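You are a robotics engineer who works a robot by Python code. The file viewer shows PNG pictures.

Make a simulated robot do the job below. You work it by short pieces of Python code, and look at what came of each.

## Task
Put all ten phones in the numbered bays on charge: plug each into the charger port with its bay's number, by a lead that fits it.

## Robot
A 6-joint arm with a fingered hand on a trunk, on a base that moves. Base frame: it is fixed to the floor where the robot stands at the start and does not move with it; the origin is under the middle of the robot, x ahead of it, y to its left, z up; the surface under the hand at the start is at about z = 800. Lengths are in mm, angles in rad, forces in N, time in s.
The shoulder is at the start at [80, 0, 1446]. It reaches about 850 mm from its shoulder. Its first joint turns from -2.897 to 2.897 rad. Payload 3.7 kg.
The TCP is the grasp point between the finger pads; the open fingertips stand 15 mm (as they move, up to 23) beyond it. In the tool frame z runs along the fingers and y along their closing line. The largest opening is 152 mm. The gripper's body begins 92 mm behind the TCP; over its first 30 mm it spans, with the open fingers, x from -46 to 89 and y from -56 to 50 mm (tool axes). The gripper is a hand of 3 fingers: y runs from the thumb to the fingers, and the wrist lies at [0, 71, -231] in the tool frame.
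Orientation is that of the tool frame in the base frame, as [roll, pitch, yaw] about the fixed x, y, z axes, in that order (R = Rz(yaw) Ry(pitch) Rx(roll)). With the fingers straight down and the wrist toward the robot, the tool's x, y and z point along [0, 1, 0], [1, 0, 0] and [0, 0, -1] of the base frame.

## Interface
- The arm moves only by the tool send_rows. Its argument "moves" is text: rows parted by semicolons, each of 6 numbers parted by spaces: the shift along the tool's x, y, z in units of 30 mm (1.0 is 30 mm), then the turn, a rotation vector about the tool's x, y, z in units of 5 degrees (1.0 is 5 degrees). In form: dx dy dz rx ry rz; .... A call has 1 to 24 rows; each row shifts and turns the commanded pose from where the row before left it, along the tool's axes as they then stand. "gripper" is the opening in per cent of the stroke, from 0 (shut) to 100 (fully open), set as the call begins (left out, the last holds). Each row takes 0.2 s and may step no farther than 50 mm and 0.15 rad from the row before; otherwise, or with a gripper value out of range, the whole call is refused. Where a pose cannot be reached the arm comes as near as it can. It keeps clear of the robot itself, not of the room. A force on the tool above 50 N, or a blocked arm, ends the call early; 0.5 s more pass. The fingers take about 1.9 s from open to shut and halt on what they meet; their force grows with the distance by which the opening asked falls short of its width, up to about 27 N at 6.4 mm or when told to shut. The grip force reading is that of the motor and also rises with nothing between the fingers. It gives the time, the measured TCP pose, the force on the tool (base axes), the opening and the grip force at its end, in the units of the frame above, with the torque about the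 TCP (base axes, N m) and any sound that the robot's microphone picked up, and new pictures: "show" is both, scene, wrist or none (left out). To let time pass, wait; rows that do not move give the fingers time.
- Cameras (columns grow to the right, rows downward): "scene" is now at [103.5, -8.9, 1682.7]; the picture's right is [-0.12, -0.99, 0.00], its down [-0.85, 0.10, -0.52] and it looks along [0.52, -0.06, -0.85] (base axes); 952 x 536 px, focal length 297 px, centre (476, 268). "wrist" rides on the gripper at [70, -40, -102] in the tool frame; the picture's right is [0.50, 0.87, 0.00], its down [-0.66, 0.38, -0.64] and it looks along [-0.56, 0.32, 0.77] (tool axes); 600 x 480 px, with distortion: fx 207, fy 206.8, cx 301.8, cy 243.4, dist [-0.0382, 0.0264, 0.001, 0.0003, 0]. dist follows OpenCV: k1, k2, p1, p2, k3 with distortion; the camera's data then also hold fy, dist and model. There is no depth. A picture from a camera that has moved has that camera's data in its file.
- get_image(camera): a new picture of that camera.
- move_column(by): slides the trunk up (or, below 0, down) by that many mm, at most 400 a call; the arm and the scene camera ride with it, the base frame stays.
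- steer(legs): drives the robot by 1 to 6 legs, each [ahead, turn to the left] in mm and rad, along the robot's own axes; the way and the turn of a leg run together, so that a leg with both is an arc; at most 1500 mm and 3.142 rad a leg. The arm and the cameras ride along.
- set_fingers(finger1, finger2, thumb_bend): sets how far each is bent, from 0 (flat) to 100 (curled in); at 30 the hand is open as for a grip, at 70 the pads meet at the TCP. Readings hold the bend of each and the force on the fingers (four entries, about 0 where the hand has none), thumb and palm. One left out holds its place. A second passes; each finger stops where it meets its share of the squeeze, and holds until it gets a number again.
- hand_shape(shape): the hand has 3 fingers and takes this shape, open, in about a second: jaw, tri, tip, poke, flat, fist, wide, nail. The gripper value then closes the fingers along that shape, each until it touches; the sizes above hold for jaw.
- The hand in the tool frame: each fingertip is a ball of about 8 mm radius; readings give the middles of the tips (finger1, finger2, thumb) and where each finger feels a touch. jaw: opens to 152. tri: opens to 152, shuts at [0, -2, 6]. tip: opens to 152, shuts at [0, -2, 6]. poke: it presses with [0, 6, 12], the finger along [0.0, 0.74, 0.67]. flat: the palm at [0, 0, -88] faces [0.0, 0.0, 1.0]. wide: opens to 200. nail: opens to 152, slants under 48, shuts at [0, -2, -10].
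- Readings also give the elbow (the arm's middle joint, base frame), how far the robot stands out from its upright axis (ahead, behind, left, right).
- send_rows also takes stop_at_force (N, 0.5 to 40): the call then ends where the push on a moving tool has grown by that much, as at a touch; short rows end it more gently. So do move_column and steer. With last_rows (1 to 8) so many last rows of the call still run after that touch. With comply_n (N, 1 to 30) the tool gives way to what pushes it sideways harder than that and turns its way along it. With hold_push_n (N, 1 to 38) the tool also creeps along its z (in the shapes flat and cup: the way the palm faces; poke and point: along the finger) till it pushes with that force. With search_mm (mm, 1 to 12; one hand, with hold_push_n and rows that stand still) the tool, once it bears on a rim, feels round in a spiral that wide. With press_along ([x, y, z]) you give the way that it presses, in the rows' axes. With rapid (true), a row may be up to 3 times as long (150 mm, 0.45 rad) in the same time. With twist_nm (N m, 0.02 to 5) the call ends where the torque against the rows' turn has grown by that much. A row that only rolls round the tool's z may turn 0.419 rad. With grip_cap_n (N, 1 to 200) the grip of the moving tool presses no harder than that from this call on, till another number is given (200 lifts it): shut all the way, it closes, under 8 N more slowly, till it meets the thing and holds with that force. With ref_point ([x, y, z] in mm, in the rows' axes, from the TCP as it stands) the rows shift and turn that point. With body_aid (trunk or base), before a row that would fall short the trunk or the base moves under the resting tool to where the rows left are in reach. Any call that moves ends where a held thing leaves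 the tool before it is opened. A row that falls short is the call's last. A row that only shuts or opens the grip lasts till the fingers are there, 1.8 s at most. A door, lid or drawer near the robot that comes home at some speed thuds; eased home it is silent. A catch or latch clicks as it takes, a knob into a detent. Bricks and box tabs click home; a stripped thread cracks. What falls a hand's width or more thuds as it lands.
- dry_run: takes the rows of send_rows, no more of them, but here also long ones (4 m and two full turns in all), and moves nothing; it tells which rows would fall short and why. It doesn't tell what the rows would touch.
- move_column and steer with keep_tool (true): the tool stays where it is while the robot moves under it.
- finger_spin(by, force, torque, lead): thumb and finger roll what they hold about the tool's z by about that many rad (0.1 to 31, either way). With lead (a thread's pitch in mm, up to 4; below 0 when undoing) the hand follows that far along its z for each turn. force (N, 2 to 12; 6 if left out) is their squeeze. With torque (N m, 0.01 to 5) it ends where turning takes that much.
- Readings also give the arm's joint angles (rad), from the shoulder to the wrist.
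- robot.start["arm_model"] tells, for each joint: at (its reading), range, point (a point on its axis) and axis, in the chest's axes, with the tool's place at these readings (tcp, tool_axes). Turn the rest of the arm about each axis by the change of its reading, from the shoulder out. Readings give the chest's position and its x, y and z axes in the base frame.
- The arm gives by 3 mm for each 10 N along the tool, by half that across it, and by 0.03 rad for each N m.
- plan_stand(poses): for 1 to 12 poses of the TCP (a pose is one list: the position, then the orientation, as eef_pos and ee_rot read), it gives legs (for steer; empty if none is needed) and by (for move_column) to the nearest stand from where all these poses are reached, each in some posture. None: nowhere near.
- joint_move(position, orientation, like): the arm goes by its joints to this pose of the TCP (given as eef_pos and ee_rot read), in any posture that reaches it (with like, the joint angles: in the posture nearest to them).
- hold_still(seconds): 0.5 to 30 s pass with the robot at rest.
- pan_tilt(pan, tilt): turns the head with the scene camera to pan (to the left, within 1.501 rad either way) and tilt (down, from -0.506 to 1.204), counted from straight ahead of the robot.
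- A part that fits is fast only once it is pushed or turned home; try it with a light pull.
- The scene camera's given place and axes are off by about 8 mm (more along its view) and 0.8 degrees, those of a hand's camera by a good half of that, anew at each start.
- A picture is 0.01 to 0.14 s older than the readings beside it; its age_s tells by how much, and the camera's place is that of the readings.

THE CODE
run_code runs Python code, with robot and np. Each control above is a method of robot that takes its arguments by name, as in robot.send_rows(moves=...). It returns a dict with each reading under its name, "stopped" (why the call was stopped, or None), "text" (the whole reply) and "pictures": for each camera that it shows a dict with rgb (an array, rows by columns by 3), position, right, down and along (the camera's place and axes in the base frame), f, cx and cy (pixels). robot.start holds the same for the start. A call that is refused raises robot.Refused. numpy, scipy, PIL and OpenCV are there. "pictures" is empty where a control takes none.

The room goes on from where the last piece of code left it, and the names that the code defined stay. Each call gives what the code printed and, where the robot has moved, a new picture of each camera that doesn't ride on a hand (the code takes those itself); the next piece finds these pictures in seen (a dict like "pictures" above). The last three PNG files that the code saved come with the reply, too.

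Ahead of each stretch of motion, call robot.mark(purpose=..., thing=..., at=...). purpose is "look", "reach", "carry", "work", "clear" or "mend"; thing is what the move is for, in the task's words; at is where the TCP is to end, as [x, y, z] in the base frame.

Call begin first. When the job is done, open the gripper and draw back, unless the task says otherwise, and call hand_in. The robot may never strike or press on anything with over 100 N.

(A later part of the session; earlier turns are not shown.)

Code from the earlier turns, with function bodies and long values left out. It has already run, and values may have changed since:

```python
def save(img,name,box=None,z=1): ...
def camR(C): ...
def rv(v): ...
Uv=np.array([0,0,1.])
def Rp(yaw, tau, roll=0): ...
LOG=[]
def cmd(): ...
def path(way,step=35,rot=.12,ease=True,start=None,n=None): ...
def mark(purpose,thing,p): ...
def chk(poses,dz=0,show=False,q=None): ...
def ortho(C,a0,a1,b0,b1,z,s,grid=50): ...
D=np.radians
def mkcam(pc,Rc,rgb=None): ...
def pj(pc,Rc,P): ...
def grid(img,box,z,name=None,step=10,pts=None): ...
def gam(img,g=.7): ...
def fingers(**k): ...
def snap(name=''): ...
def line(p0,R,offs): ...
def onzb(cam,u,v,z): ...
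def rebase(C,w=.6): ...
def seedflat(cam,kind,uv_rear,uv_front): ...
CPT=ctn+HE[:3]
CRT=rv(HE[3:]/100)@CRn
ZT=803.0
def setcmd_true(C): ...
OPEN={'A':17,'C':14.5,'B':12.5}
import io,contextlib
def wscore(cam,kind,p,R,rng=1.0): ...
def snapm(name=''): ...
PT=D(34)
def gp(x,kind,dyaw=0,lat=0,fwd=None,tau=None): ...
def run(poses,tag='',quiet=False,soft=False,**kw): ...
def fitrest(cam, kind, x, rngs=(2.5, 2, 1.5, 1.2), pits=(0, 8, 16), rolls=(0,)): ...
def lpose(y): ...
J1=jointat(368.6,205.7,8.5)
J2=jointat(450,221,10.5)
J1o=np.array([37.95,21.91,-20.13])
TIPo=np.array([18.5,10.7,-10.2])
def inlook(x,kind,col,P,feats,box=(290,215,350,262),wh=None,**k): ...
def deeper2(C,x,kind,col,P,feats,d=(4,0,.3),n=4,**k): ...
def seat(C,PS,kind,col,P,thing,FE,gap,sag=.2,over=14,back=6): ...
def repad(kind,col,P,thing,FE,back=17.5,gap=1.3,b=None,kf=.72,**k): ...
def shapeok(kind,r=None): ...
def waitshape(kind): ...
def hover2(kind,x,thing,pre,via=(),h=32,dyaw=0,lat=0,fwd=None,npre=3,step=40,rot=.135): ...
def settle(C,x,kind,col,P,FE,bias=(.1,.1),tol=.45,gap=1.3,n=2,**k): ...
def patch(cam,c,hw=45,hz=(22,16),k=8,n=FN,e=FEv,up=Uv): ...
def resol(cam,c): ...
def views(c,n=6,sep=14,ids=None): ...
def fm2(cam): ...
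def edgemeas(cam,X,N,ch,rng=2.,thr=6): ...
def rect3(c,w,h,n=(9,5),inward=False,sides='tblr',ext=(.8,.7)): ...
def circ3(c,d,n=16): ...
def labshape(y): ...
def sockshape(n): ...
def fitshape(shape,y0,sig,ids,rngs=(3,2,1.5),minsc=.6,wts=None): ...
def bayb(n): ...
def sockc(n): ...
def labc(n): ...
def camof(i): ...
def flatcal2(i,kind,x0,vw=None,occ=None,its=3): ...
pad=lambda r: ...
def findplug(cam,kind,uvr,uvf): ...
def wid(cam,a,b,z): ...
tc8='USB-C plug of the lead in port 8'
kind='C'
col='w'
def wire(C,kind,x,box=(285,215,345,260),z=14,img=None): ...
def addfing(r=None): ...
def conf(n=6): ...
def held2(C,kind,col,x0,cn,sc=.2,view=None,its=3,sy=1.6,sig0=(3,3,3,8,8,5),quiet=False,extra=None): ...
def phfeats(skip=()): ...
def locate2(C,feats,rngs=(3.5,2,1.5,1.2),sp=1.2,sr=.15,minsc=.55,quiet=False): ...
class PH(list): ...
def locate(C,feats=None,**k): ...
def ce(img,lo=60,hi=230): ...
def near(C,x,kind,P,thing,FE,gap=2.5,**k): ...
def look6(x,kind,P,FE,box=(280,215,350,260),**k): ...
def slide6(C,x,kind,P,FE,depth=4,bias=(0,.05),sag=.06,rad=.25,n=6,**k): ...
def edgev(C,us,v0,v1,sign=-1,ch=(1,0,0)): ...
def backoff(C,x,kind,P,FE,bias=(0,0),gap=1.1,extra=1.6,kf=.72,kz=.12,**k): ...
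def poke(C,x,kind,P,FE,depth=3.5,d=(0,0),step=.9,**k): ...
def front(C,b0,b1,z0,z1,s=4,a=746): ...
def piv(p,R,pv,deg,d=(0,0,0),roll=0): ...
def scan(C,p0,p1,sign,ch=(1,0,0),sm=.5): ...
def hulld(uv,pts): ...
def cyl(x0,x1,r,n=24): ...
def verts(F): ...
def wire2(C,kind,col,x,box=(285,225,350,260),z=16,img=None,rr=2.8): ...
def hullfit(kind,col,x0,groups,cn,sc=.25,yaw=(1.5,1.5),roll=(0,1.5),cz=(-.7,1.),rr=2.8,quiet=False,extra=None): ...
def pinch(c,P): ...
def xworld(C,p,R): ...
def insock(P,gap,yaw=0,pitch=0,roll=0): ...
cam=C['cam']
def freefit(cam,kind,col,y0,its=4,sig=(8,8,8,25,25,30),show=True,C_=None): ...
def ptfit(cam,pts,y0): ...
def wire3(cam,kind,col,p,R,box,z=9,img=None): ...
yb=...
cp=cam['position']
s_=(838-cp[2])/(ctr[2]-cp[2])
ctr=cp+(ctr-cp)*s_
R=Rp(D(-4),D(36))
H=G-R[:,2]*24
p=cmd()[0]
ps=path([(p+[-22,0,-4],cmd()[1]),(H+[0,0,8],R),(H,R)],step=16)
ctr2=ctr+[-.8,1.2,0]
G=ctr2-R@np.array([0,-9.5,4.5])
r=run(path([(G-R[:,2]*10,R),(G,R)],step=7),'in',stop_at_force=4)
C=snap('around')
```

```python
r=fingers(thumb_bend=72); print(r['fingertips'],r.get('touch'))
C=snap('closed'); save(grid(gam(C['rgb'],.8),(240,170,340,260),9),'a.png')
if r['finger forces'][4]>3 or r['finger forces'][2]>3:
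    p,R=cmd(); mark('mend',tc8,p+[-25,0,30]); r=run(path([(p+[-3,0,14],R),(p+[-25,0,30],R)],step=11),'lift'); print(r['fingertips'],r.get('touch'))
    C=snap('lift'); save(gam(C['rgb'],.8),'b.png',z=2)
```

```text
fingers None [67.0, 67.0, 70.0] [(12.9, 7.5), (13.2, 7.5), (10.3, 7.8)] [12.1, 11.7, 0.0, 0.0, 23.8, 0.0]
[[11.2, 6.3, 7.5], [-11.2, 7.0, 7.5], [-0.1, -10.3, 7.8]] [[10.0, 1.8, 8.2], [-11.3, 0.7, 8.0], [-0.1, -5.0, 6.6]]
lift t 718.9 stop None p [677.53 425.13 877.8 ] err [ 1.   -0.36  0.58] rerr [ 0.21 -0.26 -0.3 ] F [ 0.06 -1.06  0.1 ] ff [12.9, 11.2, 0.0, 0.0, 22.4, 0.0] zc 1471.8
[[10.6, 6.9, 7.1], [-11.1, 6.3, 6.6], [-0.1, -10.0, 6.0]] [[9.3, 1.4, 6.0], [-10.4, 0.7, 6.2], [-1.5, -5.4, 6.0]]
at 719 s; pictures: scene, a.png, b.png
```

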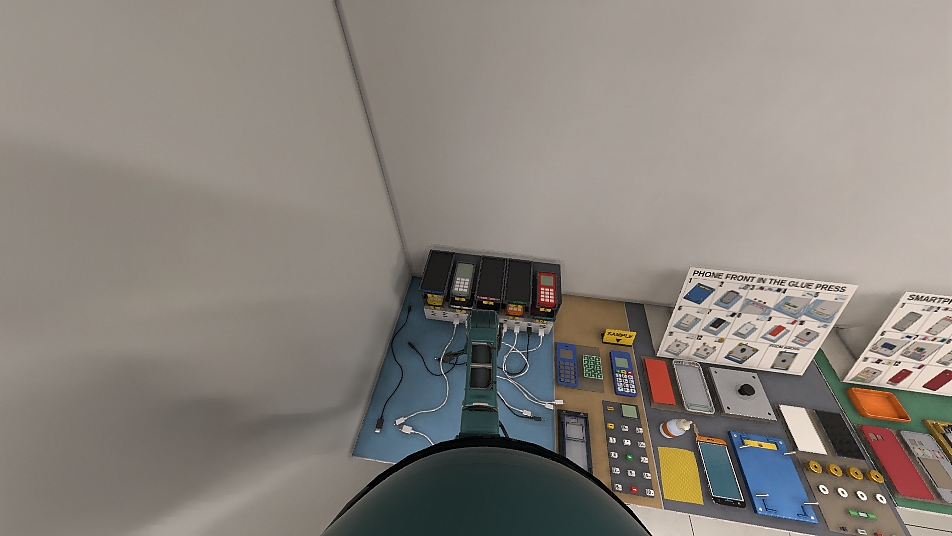

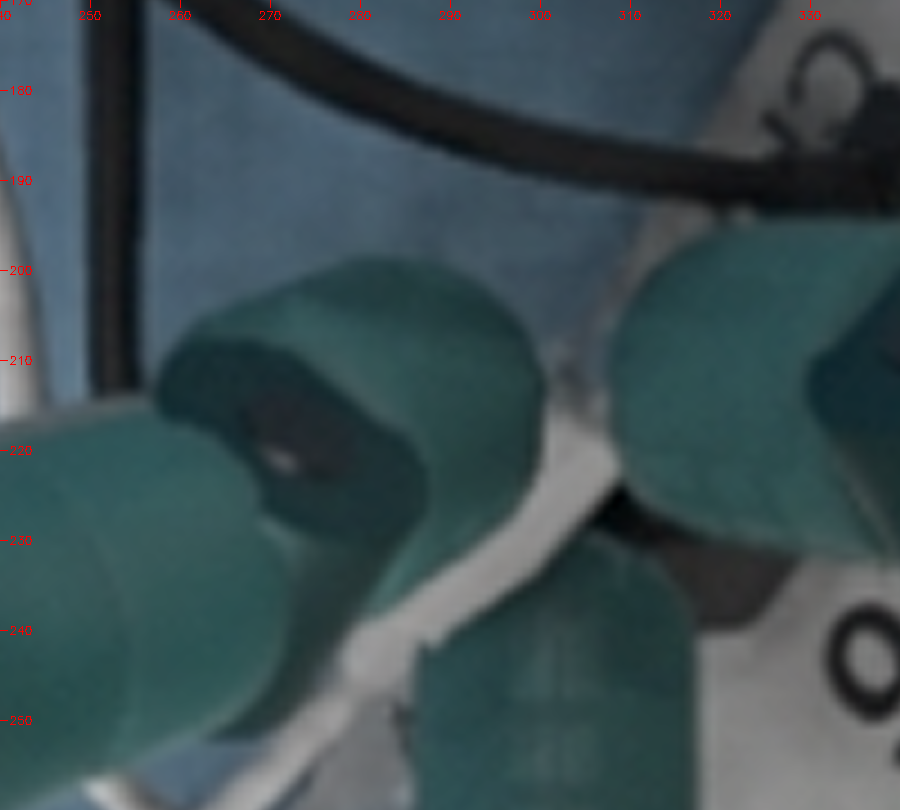

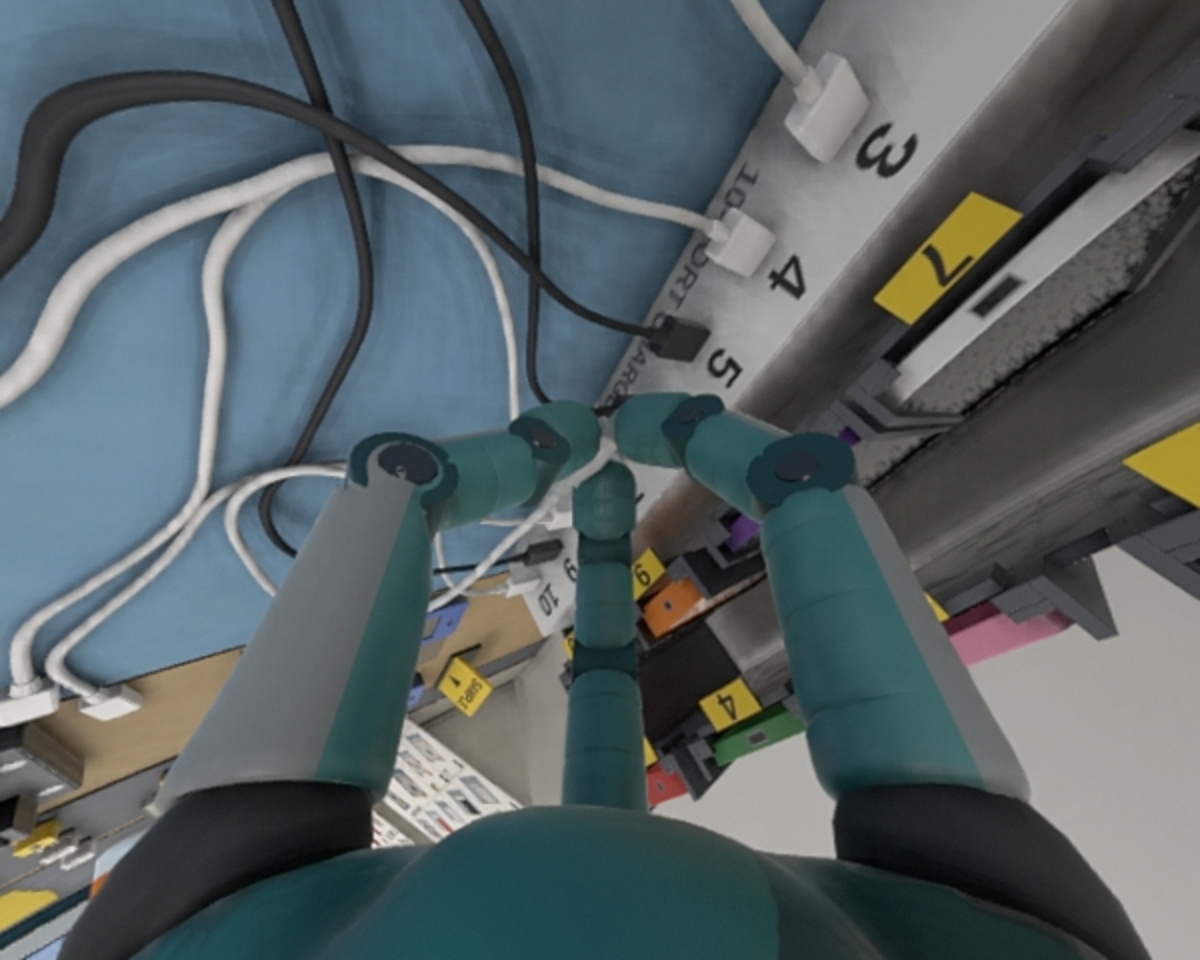

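```python
R2=Rp(D(-42),D(32)); g=np.array([515,445,824.])
ps=path([(np.array([620,430,880.]),Rp(D(-14),D(34))),(g+[12,-2,24],R2),(g+[0,0,5],R2)],step=30,rot=.1); print(chk(ps+[(g,R2)])[:2])
mark('mend',tc8,g); r=run(ps,'carry')
r=run(line(g,R2,[(0,0,d) for d in (2.5,1,-.5,-2,-3.5,-5,-3.4)]),'touch',stop_at_force=1.8,last_rows=1)
r=fingers(finger1=64,finger2=64,thumb_bend=67.5)
p,R=cmd(); r=run(path([(p-R[:,2]*14-R[:,1]*2,R),(p-R[:,2]*32+Uv*8,R)],step=14),'clear')
C=snapm('laid'); save(gam(C['rgb'],.8),'b.png',z=2)
```

```text
(np.float64(0.367), np.float64(0.0))
carry t 721.4 stop None p [515.38 446.06 829.3 ] err [0.38 1.06 0.3 ] rerr [ 0.18 -0.32  0.46] F [-1.    0.01 -0.1 ] ff [12.8, 11.4, 0.0, 0.0, 22.3, 0.0] zc 1471.8
{'stopped in row 7': "the force on the tool changed by as much as was asked; the commanded pose now lies on the row's line, as far along as the tool got"}
touch t 723.3 stop stopped in row 7: the force on the tool changed by as much as was asked; the commanded pose now lies on the row's line, as far along as the tool got p [513.84 446.36 820.6 ] err [0. 0. 0.] rerr [0. 0. 0.] F [-0.06 -0.08  5.3 ] ff [9.3, 9.5, 0.0, 0.0, 23.6, 0.0] zc 1472.3
fingers None [64.0, 64.0, 68.0] [(18.0, 8.5), (17.4, 8.3), (11.1, 6.2)] [0.1, 0.2, 0.1, 0.0, 5.4, 0.0]
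clear t 726.3 stop None p [500.92 455.97 855.  ] err [-0.08 -1.56 -0.7 ] rerr [-0.    0.08  0.11] F [ 0.88 -0.17  0.8 ] ff [0.0, 0.0, 0.0, 0.0, 0.1, 0.0] zc 1471.5
at 727 s; pictures: scene, b.png
```

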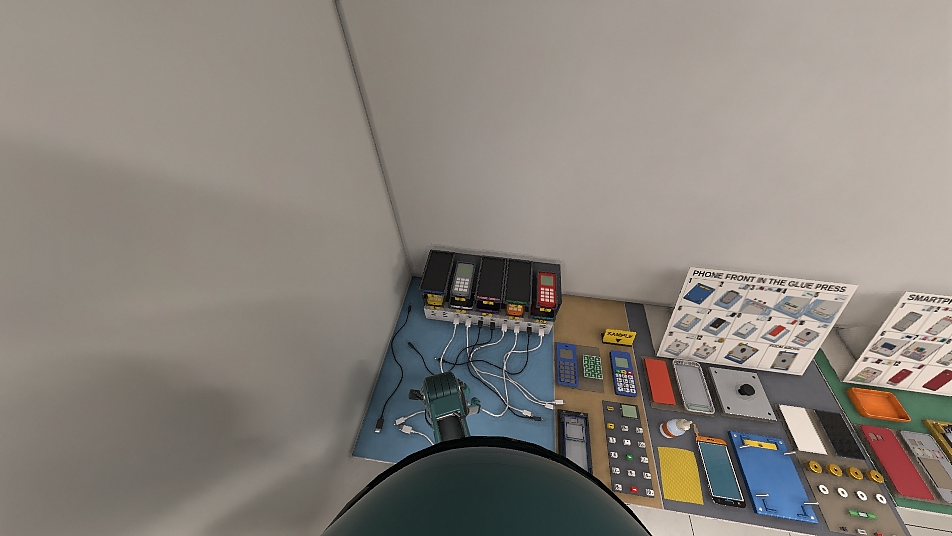

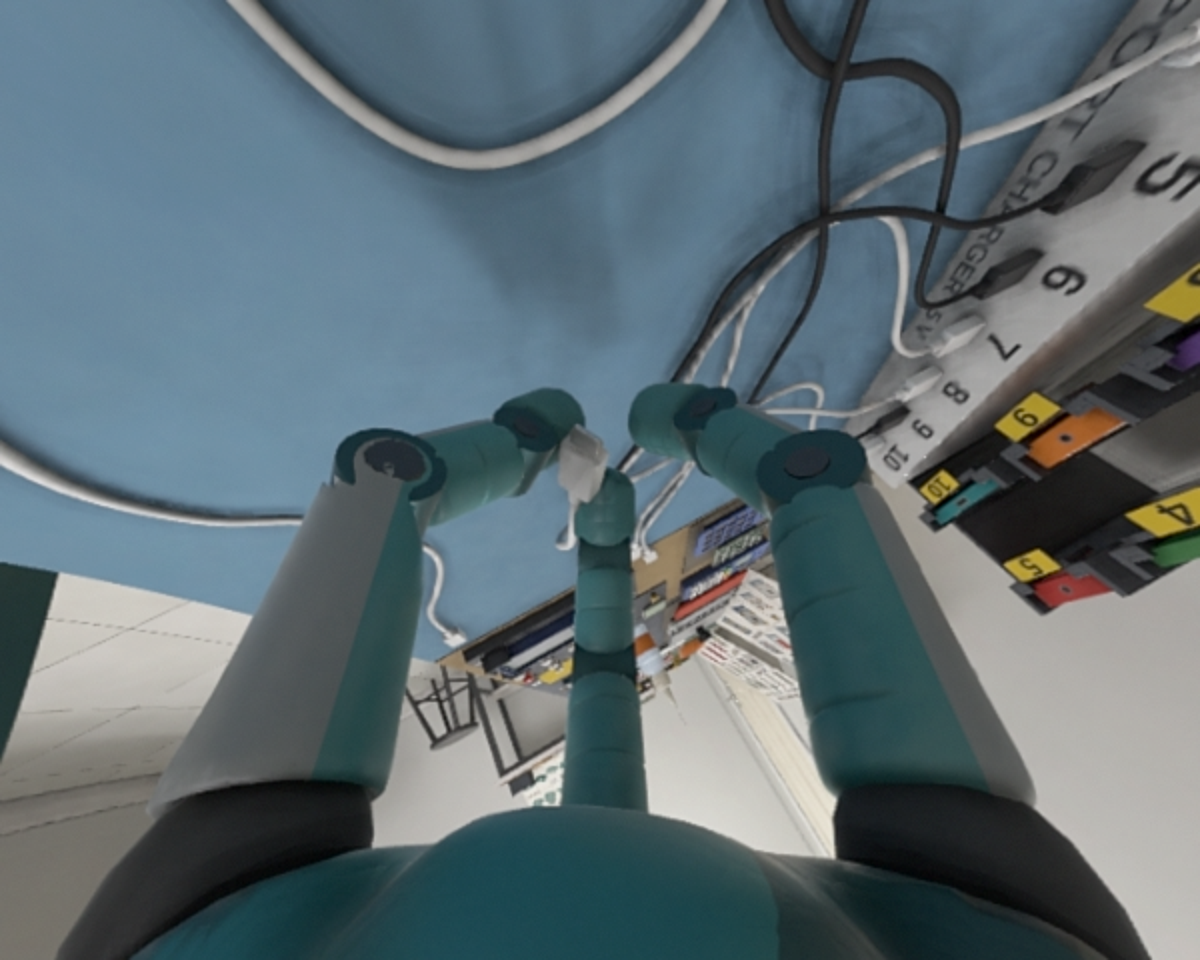

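```python
p,R=cmd(); g=np.array([508,450,834.]); mark('mend',tc8,g); r=run(path([(g,R)],step=10),'down')
r=fingers(finger2=56,thumb_bend=59.5)
C=snap('laid'); save(gam(C['rgb'],.8),'b.png',z=2)
```

```text
down t 727.8 stop None p [508.77 448.64 834.1 ] err [ 0.77 -1.36  0.1 ] rerr [-0.01  0.16 -0.4 ] F [-0.74  0.19 -0.8 ] ff [0.0, 0.0, 0.0, 0.0, 0.1, 0.0] zc 1471.5
fingers None [64.0, 56.0, 60.0] [(18.4, 6.5), (34.8, 6.0), (29.1, 5.7)] [0.1, 0.0, 0.1, 0.0, 0.0, 0.1]
at 729 s; pictures: scene, b.png
```

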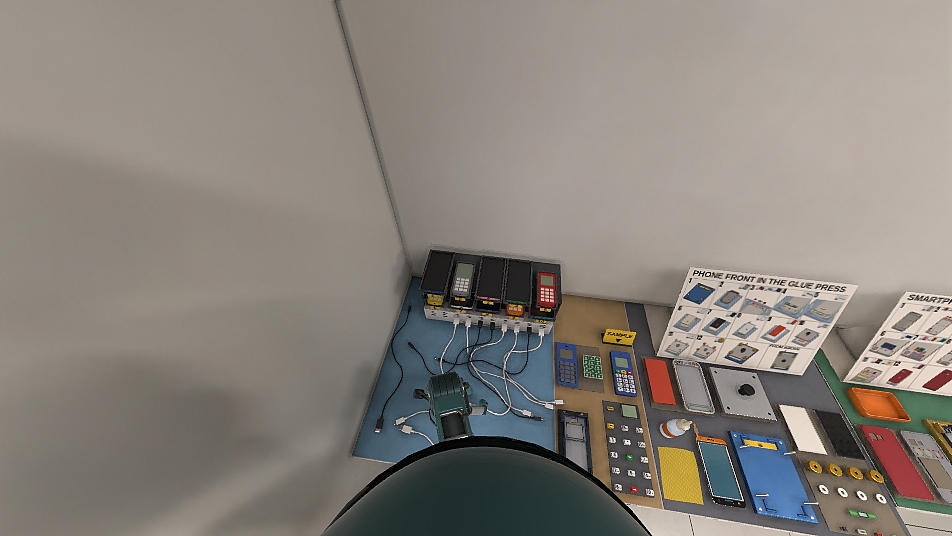

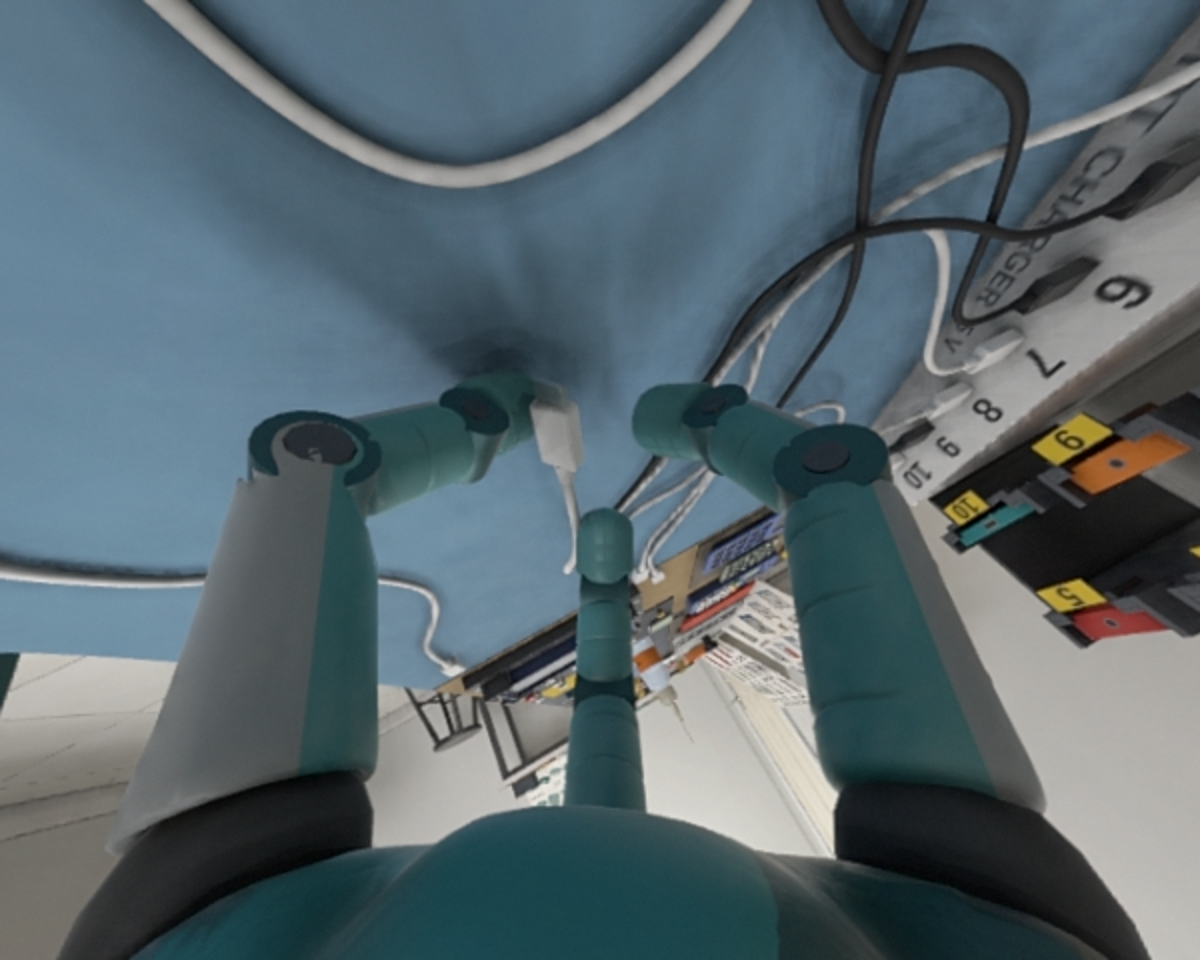

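```python
p,R=cmd(); f_=np.array([np.cos(D(-42)),np.sin(D(-42)),0]); g=p-f_*32+Uv*26; mark('clear',tc8,g)
r=run(path([(p-f_*20+Uv*1,R),(p-f_*30+Uv*10,R),(g,R)],step=13),'clear')
C=snap('laid'); save(gam(C['rgb'],.8),'b.png',z=2)
```

```text
clear t 730.2 stop None p [484.06 470.14 862.6 ] err [-0.16 -1.28  2.6 ] rerr [ 0.03  0.2  -0.46] F [ 0.65 -0.63  0.1 ] ff [0.0, 0.1, 0.0, 0.0, 0.0, 0.0] zc 1471.5
at 731 s; pictures: scene, b.png
```

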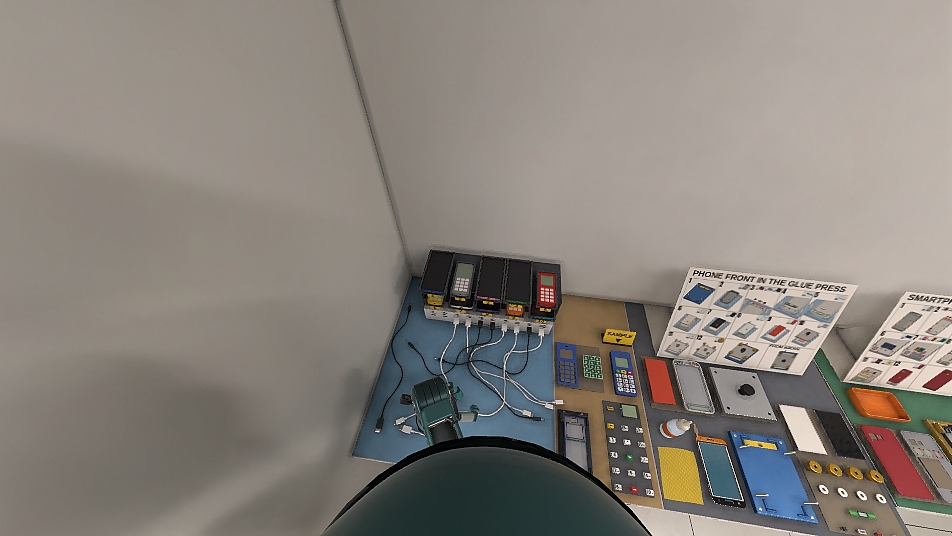

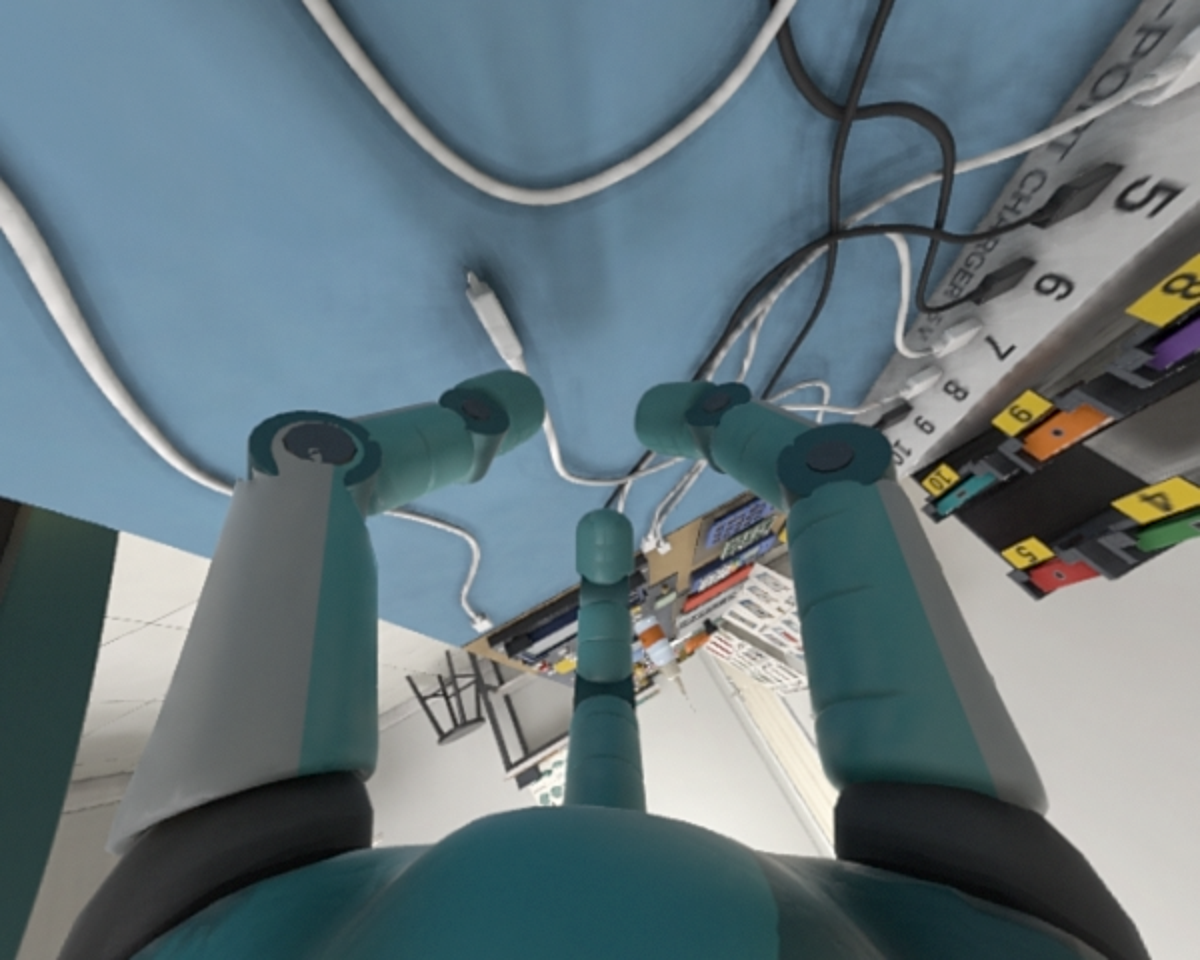

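```python
C=snap('laid'); locate(C,PH(phfeats()),rngs=(4,2.5,1.5,1.2)); cam=C['cam']
y0=seedflat(cam,'C',(255,177),(239,146)); print(y0[:2],np.degrees(y0[2]))
y,PS=fitrest(cam,'C',y0,pits=(0,),rolls=(0,45,90,-45))
bx=(222,128,278,192); save(np.hstack([grid(gam(C['rgb'],.8),bx,12),wire3(cam,kind,col,*PS,bx,12)]),'a.png')
```

```text
locate2 [ 0.34 -1.11 -0.13  0.03  0.02 -0.08] sd [0.26 0.22 0.27] med 0.35 [('L4', 28), ('L5', 29), ('S5', 13), ('L8', 19), ('L9', 36), ('S9', 16), ('D5', 42), ('D6', 51), ('D7', 33), ('D8', 53), ('D9', 38)]
[474.96 500.15] 93.69113820495781
[(79.4, [474.3, 504.7, 93.6, 29.7, 89.5]), (55.8, [473.8, 501.6, 94.7, -3.1, -16.3]), (44.5, [473.6, 499.8, 91.2, 15.2, -2.8]), (41.9, [474.5, 499.7, 88.8, 0.3, 42.2])]
at 731 s; pictures: a.png
```

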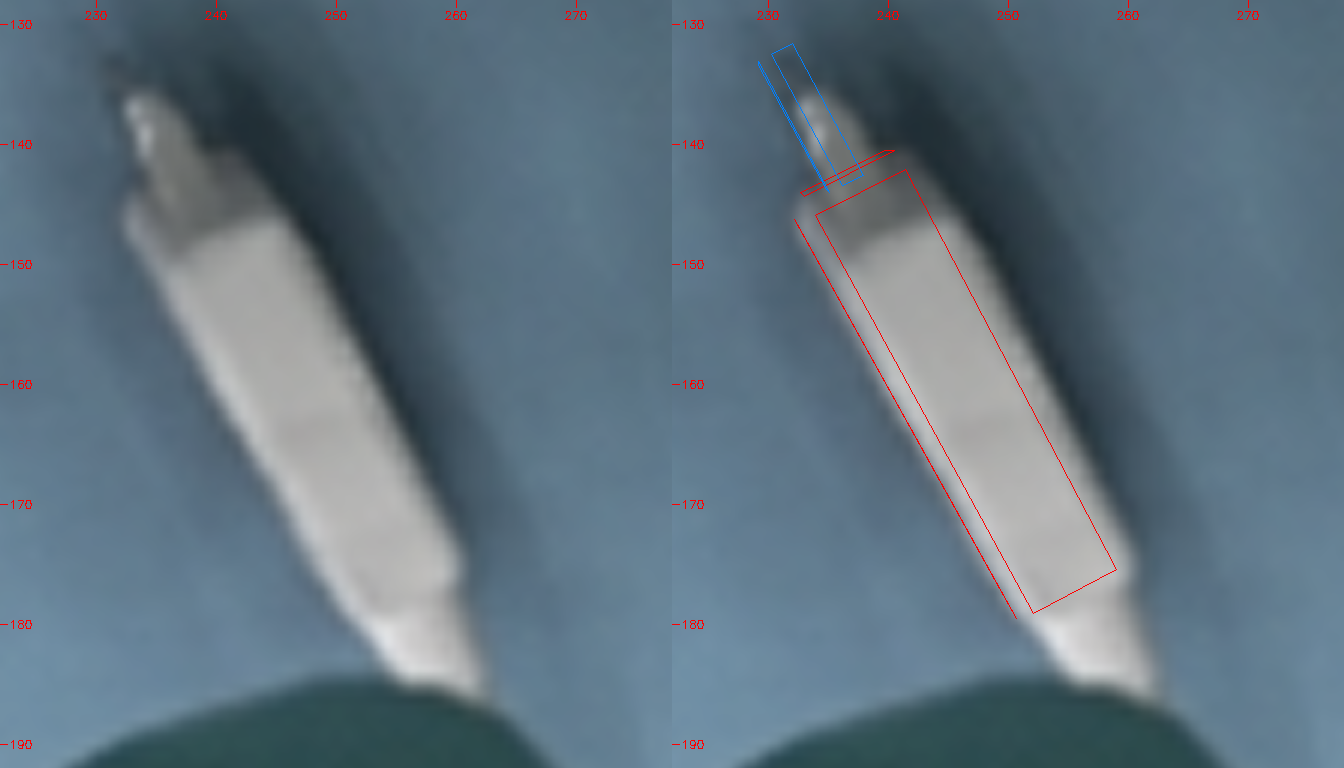

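```python
xe=np.array([474.3,501.,D(94)]); print(TIPo,J1o,PT)
G=gp(xe,'C'); p,R=cmd(); mark('mend',tc8,G[0])
ps=path([((p+G[0])/2+[0,0,32],Rp(D(26),D(33))),(G[0]+[0,0,44],G[1]),(G[0]+[0,0,30],G[1])],step=30,rot=.14); print(len(ps),chk(ps+[G])[:2])
r=run(ps,'hover',gripper=OPEN['C']); waitshape('C'); fingers(thumb_bend=100)
C=snap('hover'); rebase(C,.8); cam=mkcam(cmd()[0]+cmd()[1]@CPT,cmd()[1]@CRT,C['rgb'])
y,PS=fitrest(cam,'C',xe,pits=(0,),rolls=(90,0))
uv=pj(cam['position'],camR(cam),PS[0][None])[0].astype(int); bx=(uv[0]-50,uv[1]-30,uv[0]+25,uv[1]+35); save(wire3(cam,kind,col,*PS,bx,10),'a.png'); save(gam(C['rgb'],.8),'b.png',z=2)
```

```text
[ 18.5  10.7 -10.2] [ 37.95  21.91 -20.13] 0.5934119456780721
19 (np.float64(0.158), np.float64(0.0))
hover t 734.8 stop None p [477.2  484.16 824.2 ] err [ 1.68  0.61 -1.4 ] rerr [-0.3   0.27  0.02] F [-0.29  0.6   0.4 ] ff [0.0, 0.1, 0.0, 0.1, 0.0, 0.0] zc 1471.5
wait [(17.5, -10.0), (19.8, -9.9), (20.4, -9.4)]
wait [(17.5, -10.0), (19.8, -9.9), (20.4, -9.4)]
wait [(17.5, -10.0), (19.8, -9.9), (20.4, -9.4)]
wait [(17.5, -10.0), (19.8, -9.9), (20.4, -9.4)]
fingers None [71.0, 70.0, 98.0] [(17.5, -10.0), (19.8, -9.9), (-26.8, -37.0)] [0.1, 0.0, 0.0, 0.0, 0.0, 0.0]
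[(43.9, [474.2, 500.5, 90.4, -0.8, 93.7]), (42.7, [474.3, 499.0, 96.3, 3.2, -5.1])]
at 738 s; pictures: scene, a.png, b.png
```

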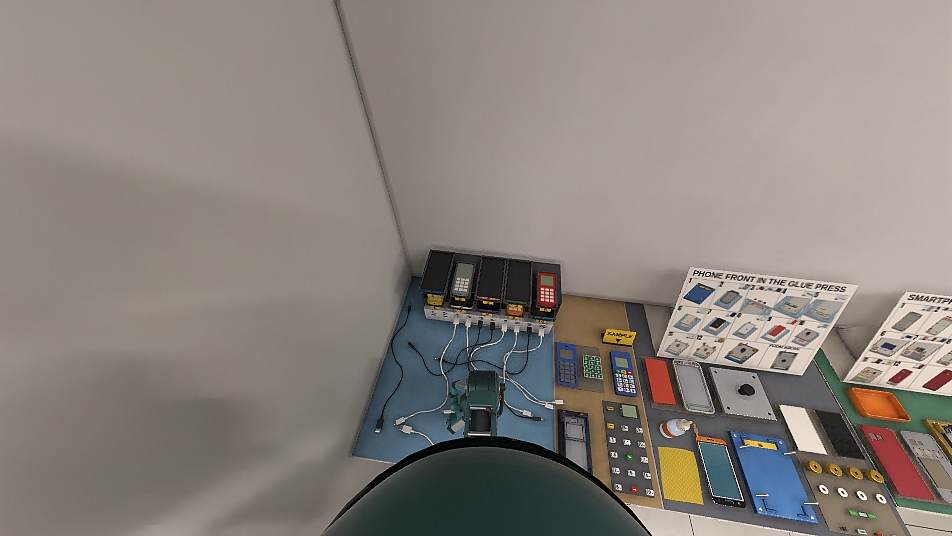

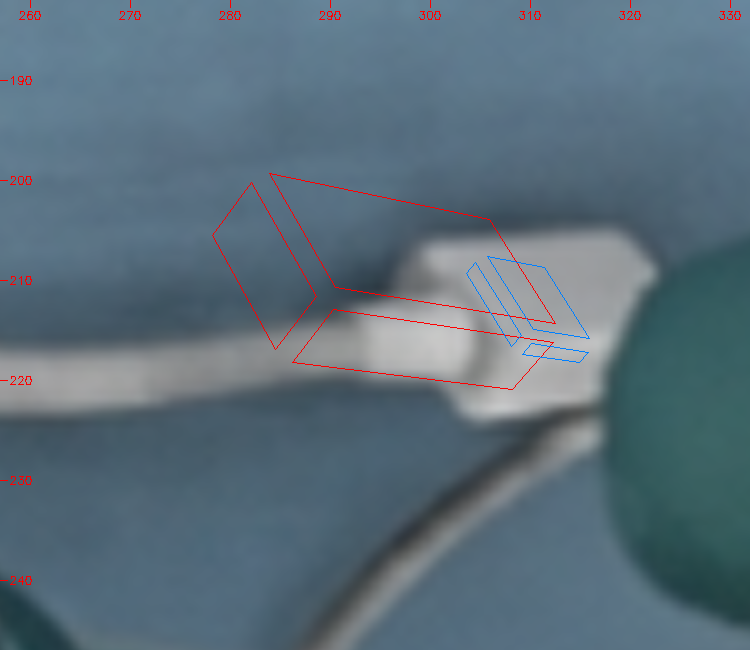

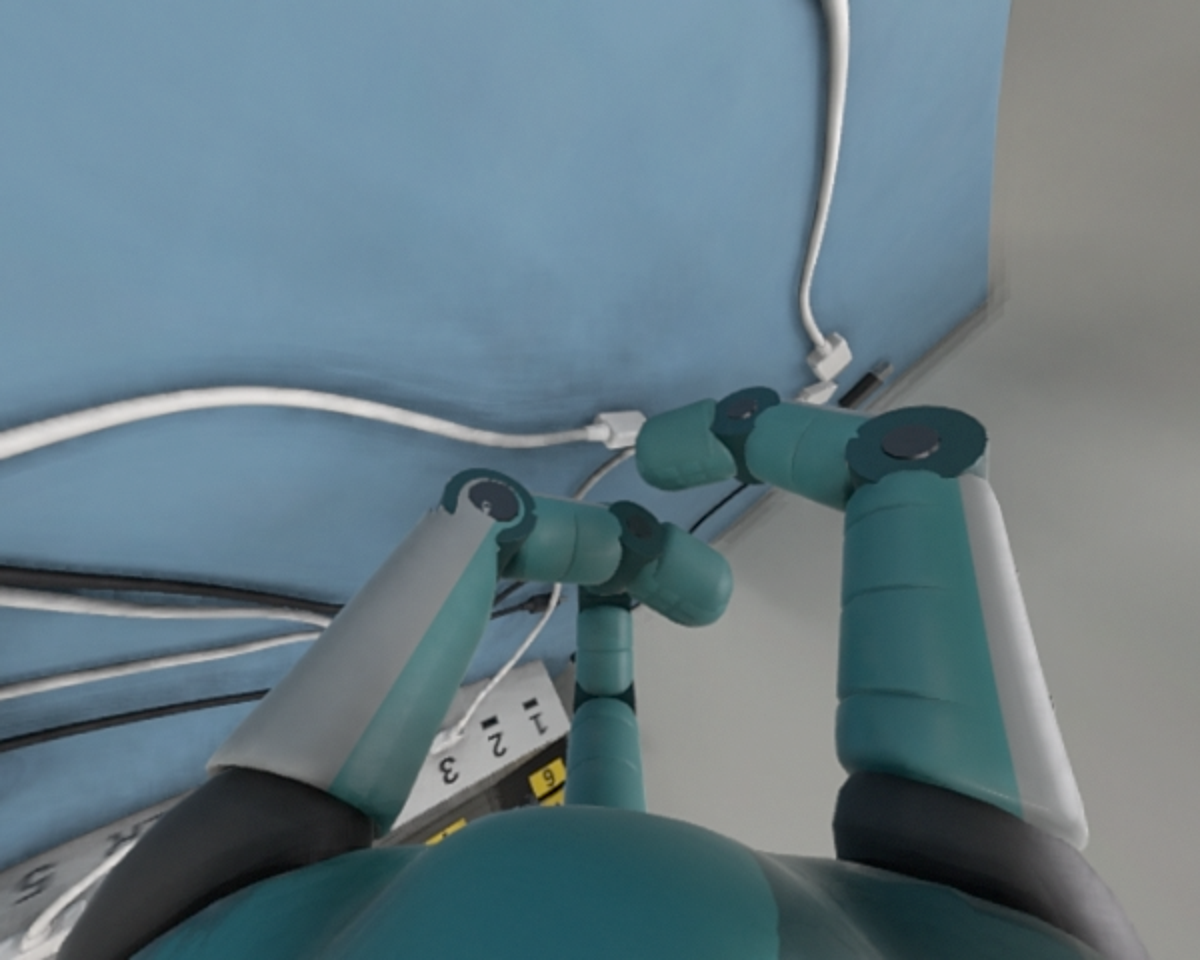

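```python
a_=onzb(cam,303,215,808.9); print(a_)
y,PS=fitrest(cam,'C',np.r_[a_[:2]+22*np.array([np.cos(D(98)),np.sin(D(98))]),D(98)],pits=(0,),rolls=(90,80,100))
yf=ptfit(cam,[((-21.6,-5.6,2.9),(296.5,210)),((-21.6,-5.6,-2.9),(299.3,206)),((-.3,-5.6,-2.9),(319,204.8)),((-21.6,5.6,2.9),(304.3,224.2)),((-21.6,5.6,-2.9),(308.5,218))],[474,517,809,98,0,90])
bx=(280,195,335,235); save(np.hstack([wire3(cam,kind,col,*PS,bx,13),grid(ce(C['rgb'],60,200),bx,13)]),'a.png')
save(ortho(seen['scene'],330,780,170,740,806,2),'b.png')
```

```text
[476.87 498.38 808.9 ]
[(61.3, [471.9, 514.7, 99.5, 5.3, 83.4]), (57.6, [472.7, 515.7, 98.5, 5.2, 92.2]), (57.4, [472.7, 515.6, 98.5, 5.3, 91.5])]
pts [474.5 519.1 805.7  96.5  -7.4  97.6] 0.58
at 738 s; pictures: a.png, b.png
```

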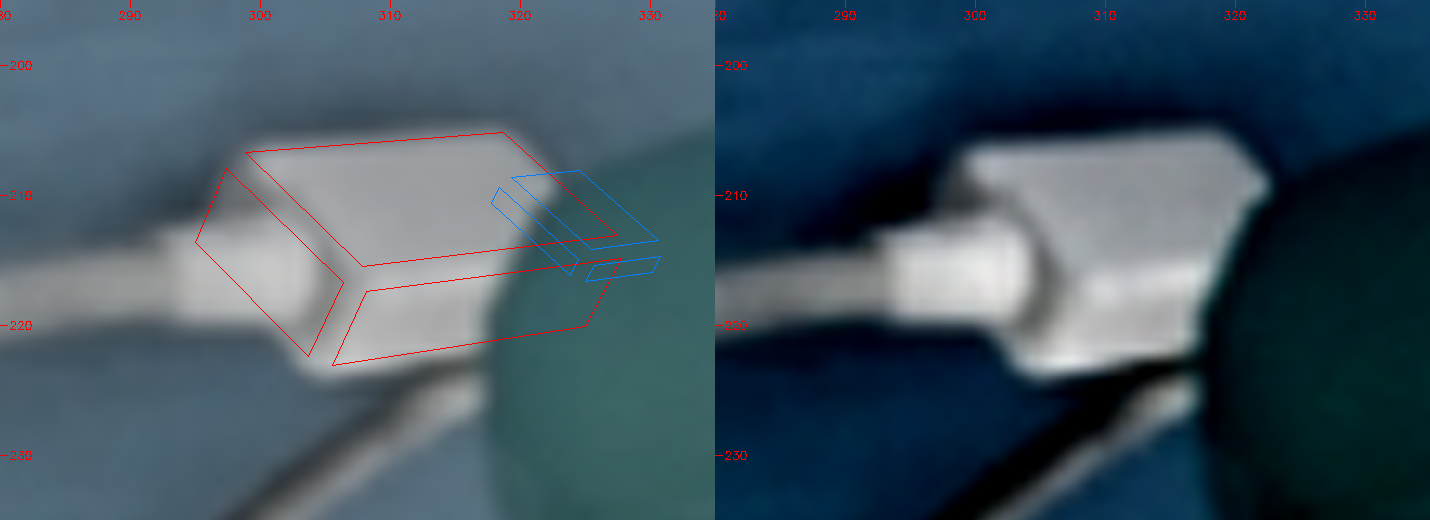

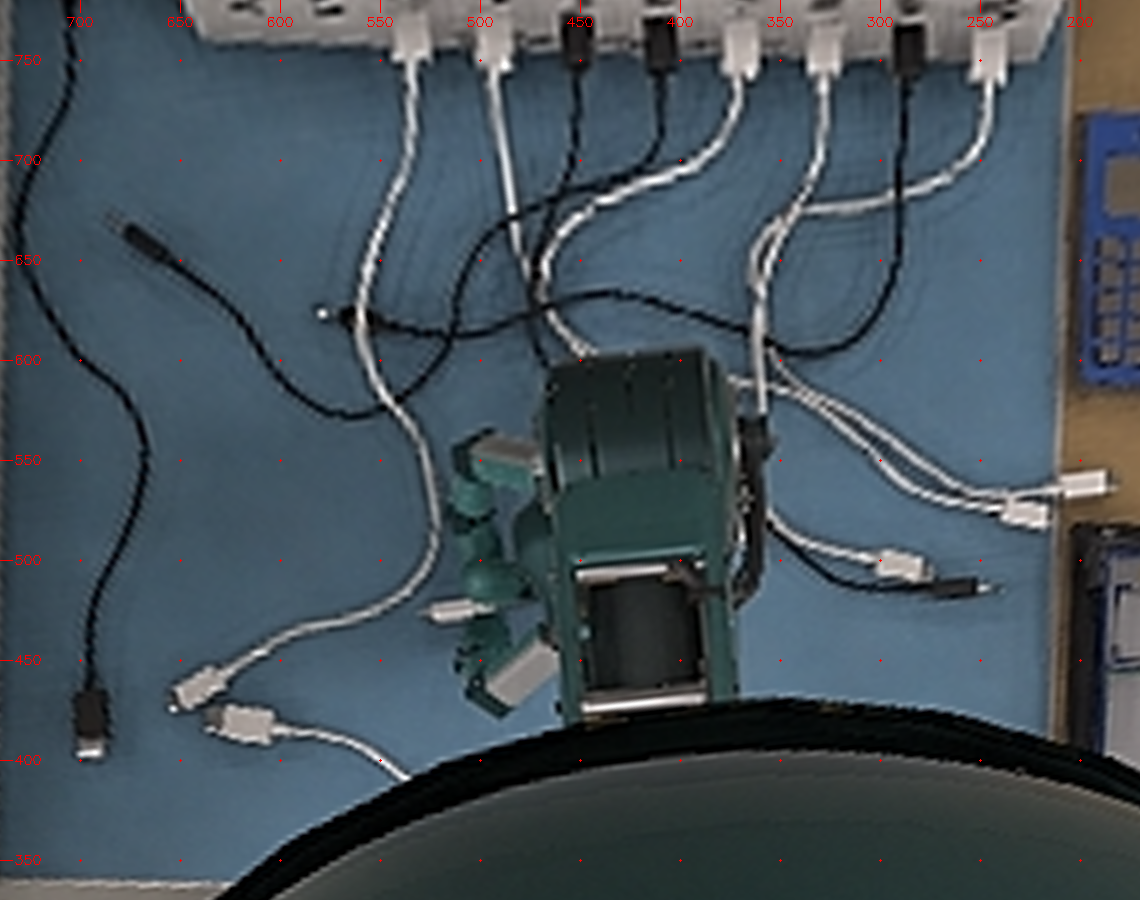

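```python
xe=np.array([472.9,516.2,D(98)]); G=gp(xe,'C',fwd=9); R=G[1]; l_=R[:,0]; g=G[0].copy(); g[2]=805.3
H=gp(np.r_[xe[:2]+l_[:2]*9,xe[2]],'C')[0]+[0,0,26]
mark('mend',tc8,g+l_*13)
ps=path([(g+[0,0,12]+l_*2,R),(g+l_*2,R)],step=10)+[(g+l_*s,R) for s in (5,8,11,13.5,13.5)]+path([(g+l_*12+[0,0,9],R),(H,R)],start=(g+l_*13.5,R),step=10)
r=run(ps,'tip over')
C=snap('hover'); rebase(C,.8); cam=mkcam(cmd()[0]+cmd()[1]@CPT,cmd()[1]@CRT,C['rgb'])
y,PS=fitrest(cam,'C',np.r_[xe[:2]+l_[:2]*9,xe[2]],pits=(0,),rolls=(0,90))
bx=(255,180,335,240); save(wire3(cam,kind,col,*PS,bx,12),'a.png')
```

```text
tip over t 741.5 stop None p [467.8  495.21 822.1 ] err [ 1.38 -2.4   0.5 ] rerr [ 0.04 -0.23 -0.02] F [ 0.68  0.23 -0.5 ] ff [0.0, 0.0, 0.1, 0.1, 0.1, 0.1] zc 1471.5
[(50.1, [466.4, 513.6, 91.8, 4.9, 83.8]), (33.7, [460.5, 509.9, 102.2, -7.1, 18.8])]
at 741 s; pictures: scene, a.png
```

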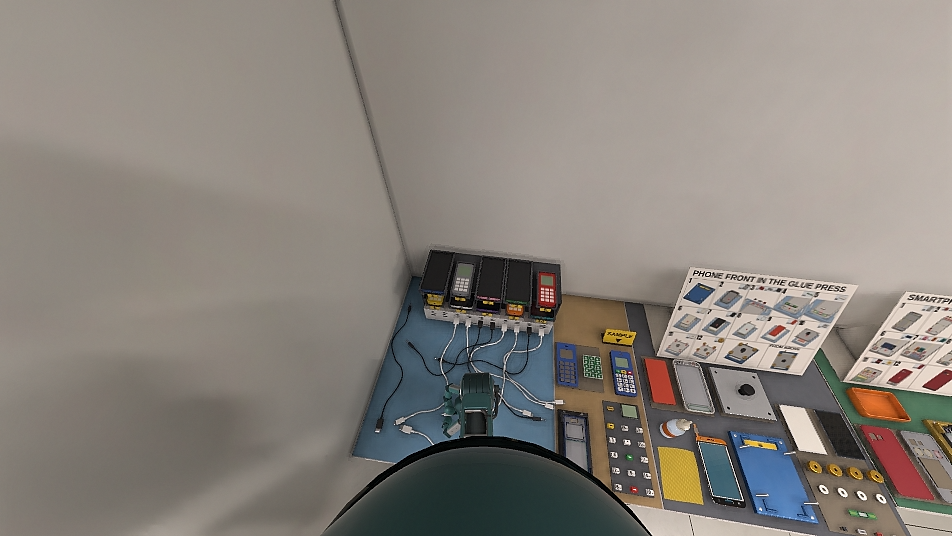

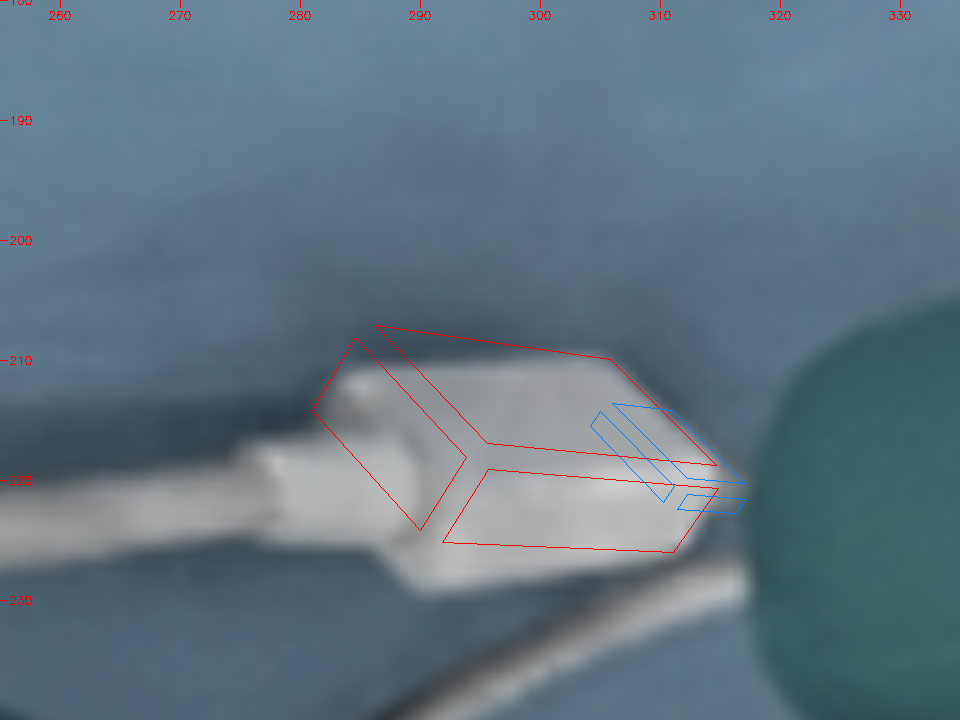

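```python
def edgefit(cam,kind,x0,rolls=(90,),d=2.):
    out=[]
    with contextlib.redirect_stdout(io.StringIO()):
        for dx in(-d,0,d):
            for dy in(-d,0,d):
                y,PS=fitrest(cam,kind,np.array(x0)+[dx,dy,0],pits=(0,),rolls=rolls); out.append((wscore(cam,kind,*PS)-abs(y[3])*60,y,PS))
    out.sort(key=lambda t:-t[0]); print([(round(s,1),np.r_[y[:2],np.degrees(y[2:])].round(1).tolist()) for s,y,_ in out[:3]]); return out[0][1:]
y,PS=edgefit(cam,'C',[467.5,513,D(98)]); save(wire3(cam,kind,col,*PS,bx,12),'a.png')
xe=y[:3].copy(); G=gp(xe,'C',fwd=12); R=G[1]; g=G[0].copy(); g[2]=804.6
f_=np.array([np.cos(xe[2]),np.sin(xe[2]),0]); l_=R[:,0]; e0=np.r_[xe[:2],ZT]-l_*2.3
def rollp(deg,lift=0,side=0):
    Q=rv(f_*D(deg)); return e0+Q@(g-e0)+Uv*lift-l_*side,Q@R
for dg in (28,34):
    p_,R_=rollp(dg,2); print(dg,chk([(p_,R_)])[:2],[(p_+R_@(j*[-1,1,1]))[2].round(1) for j in (J1,J1o,J2)])
```

```text
[(np.float64(71.1), [466.4, 513.7, 100.5, 5.4, 85.1]), (np.float64(70.2), [466.1, 513.5, 102.1, 1.8, 77.3]), (np.float64(68.2), [466.0, 513.2, 101.8, 3.5, 77.5])]
28 (np.float64(0.784), np.float64(0.0)) [np.float64(814.9), np.float64(815.2), np.float64(832.9)]
34 (np.float64(0.738), np.float64(0.0)) [np.float64(810.4), np.float64(810.4), np.float64(825.3)]
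at 741 s; pictures: a.png
```

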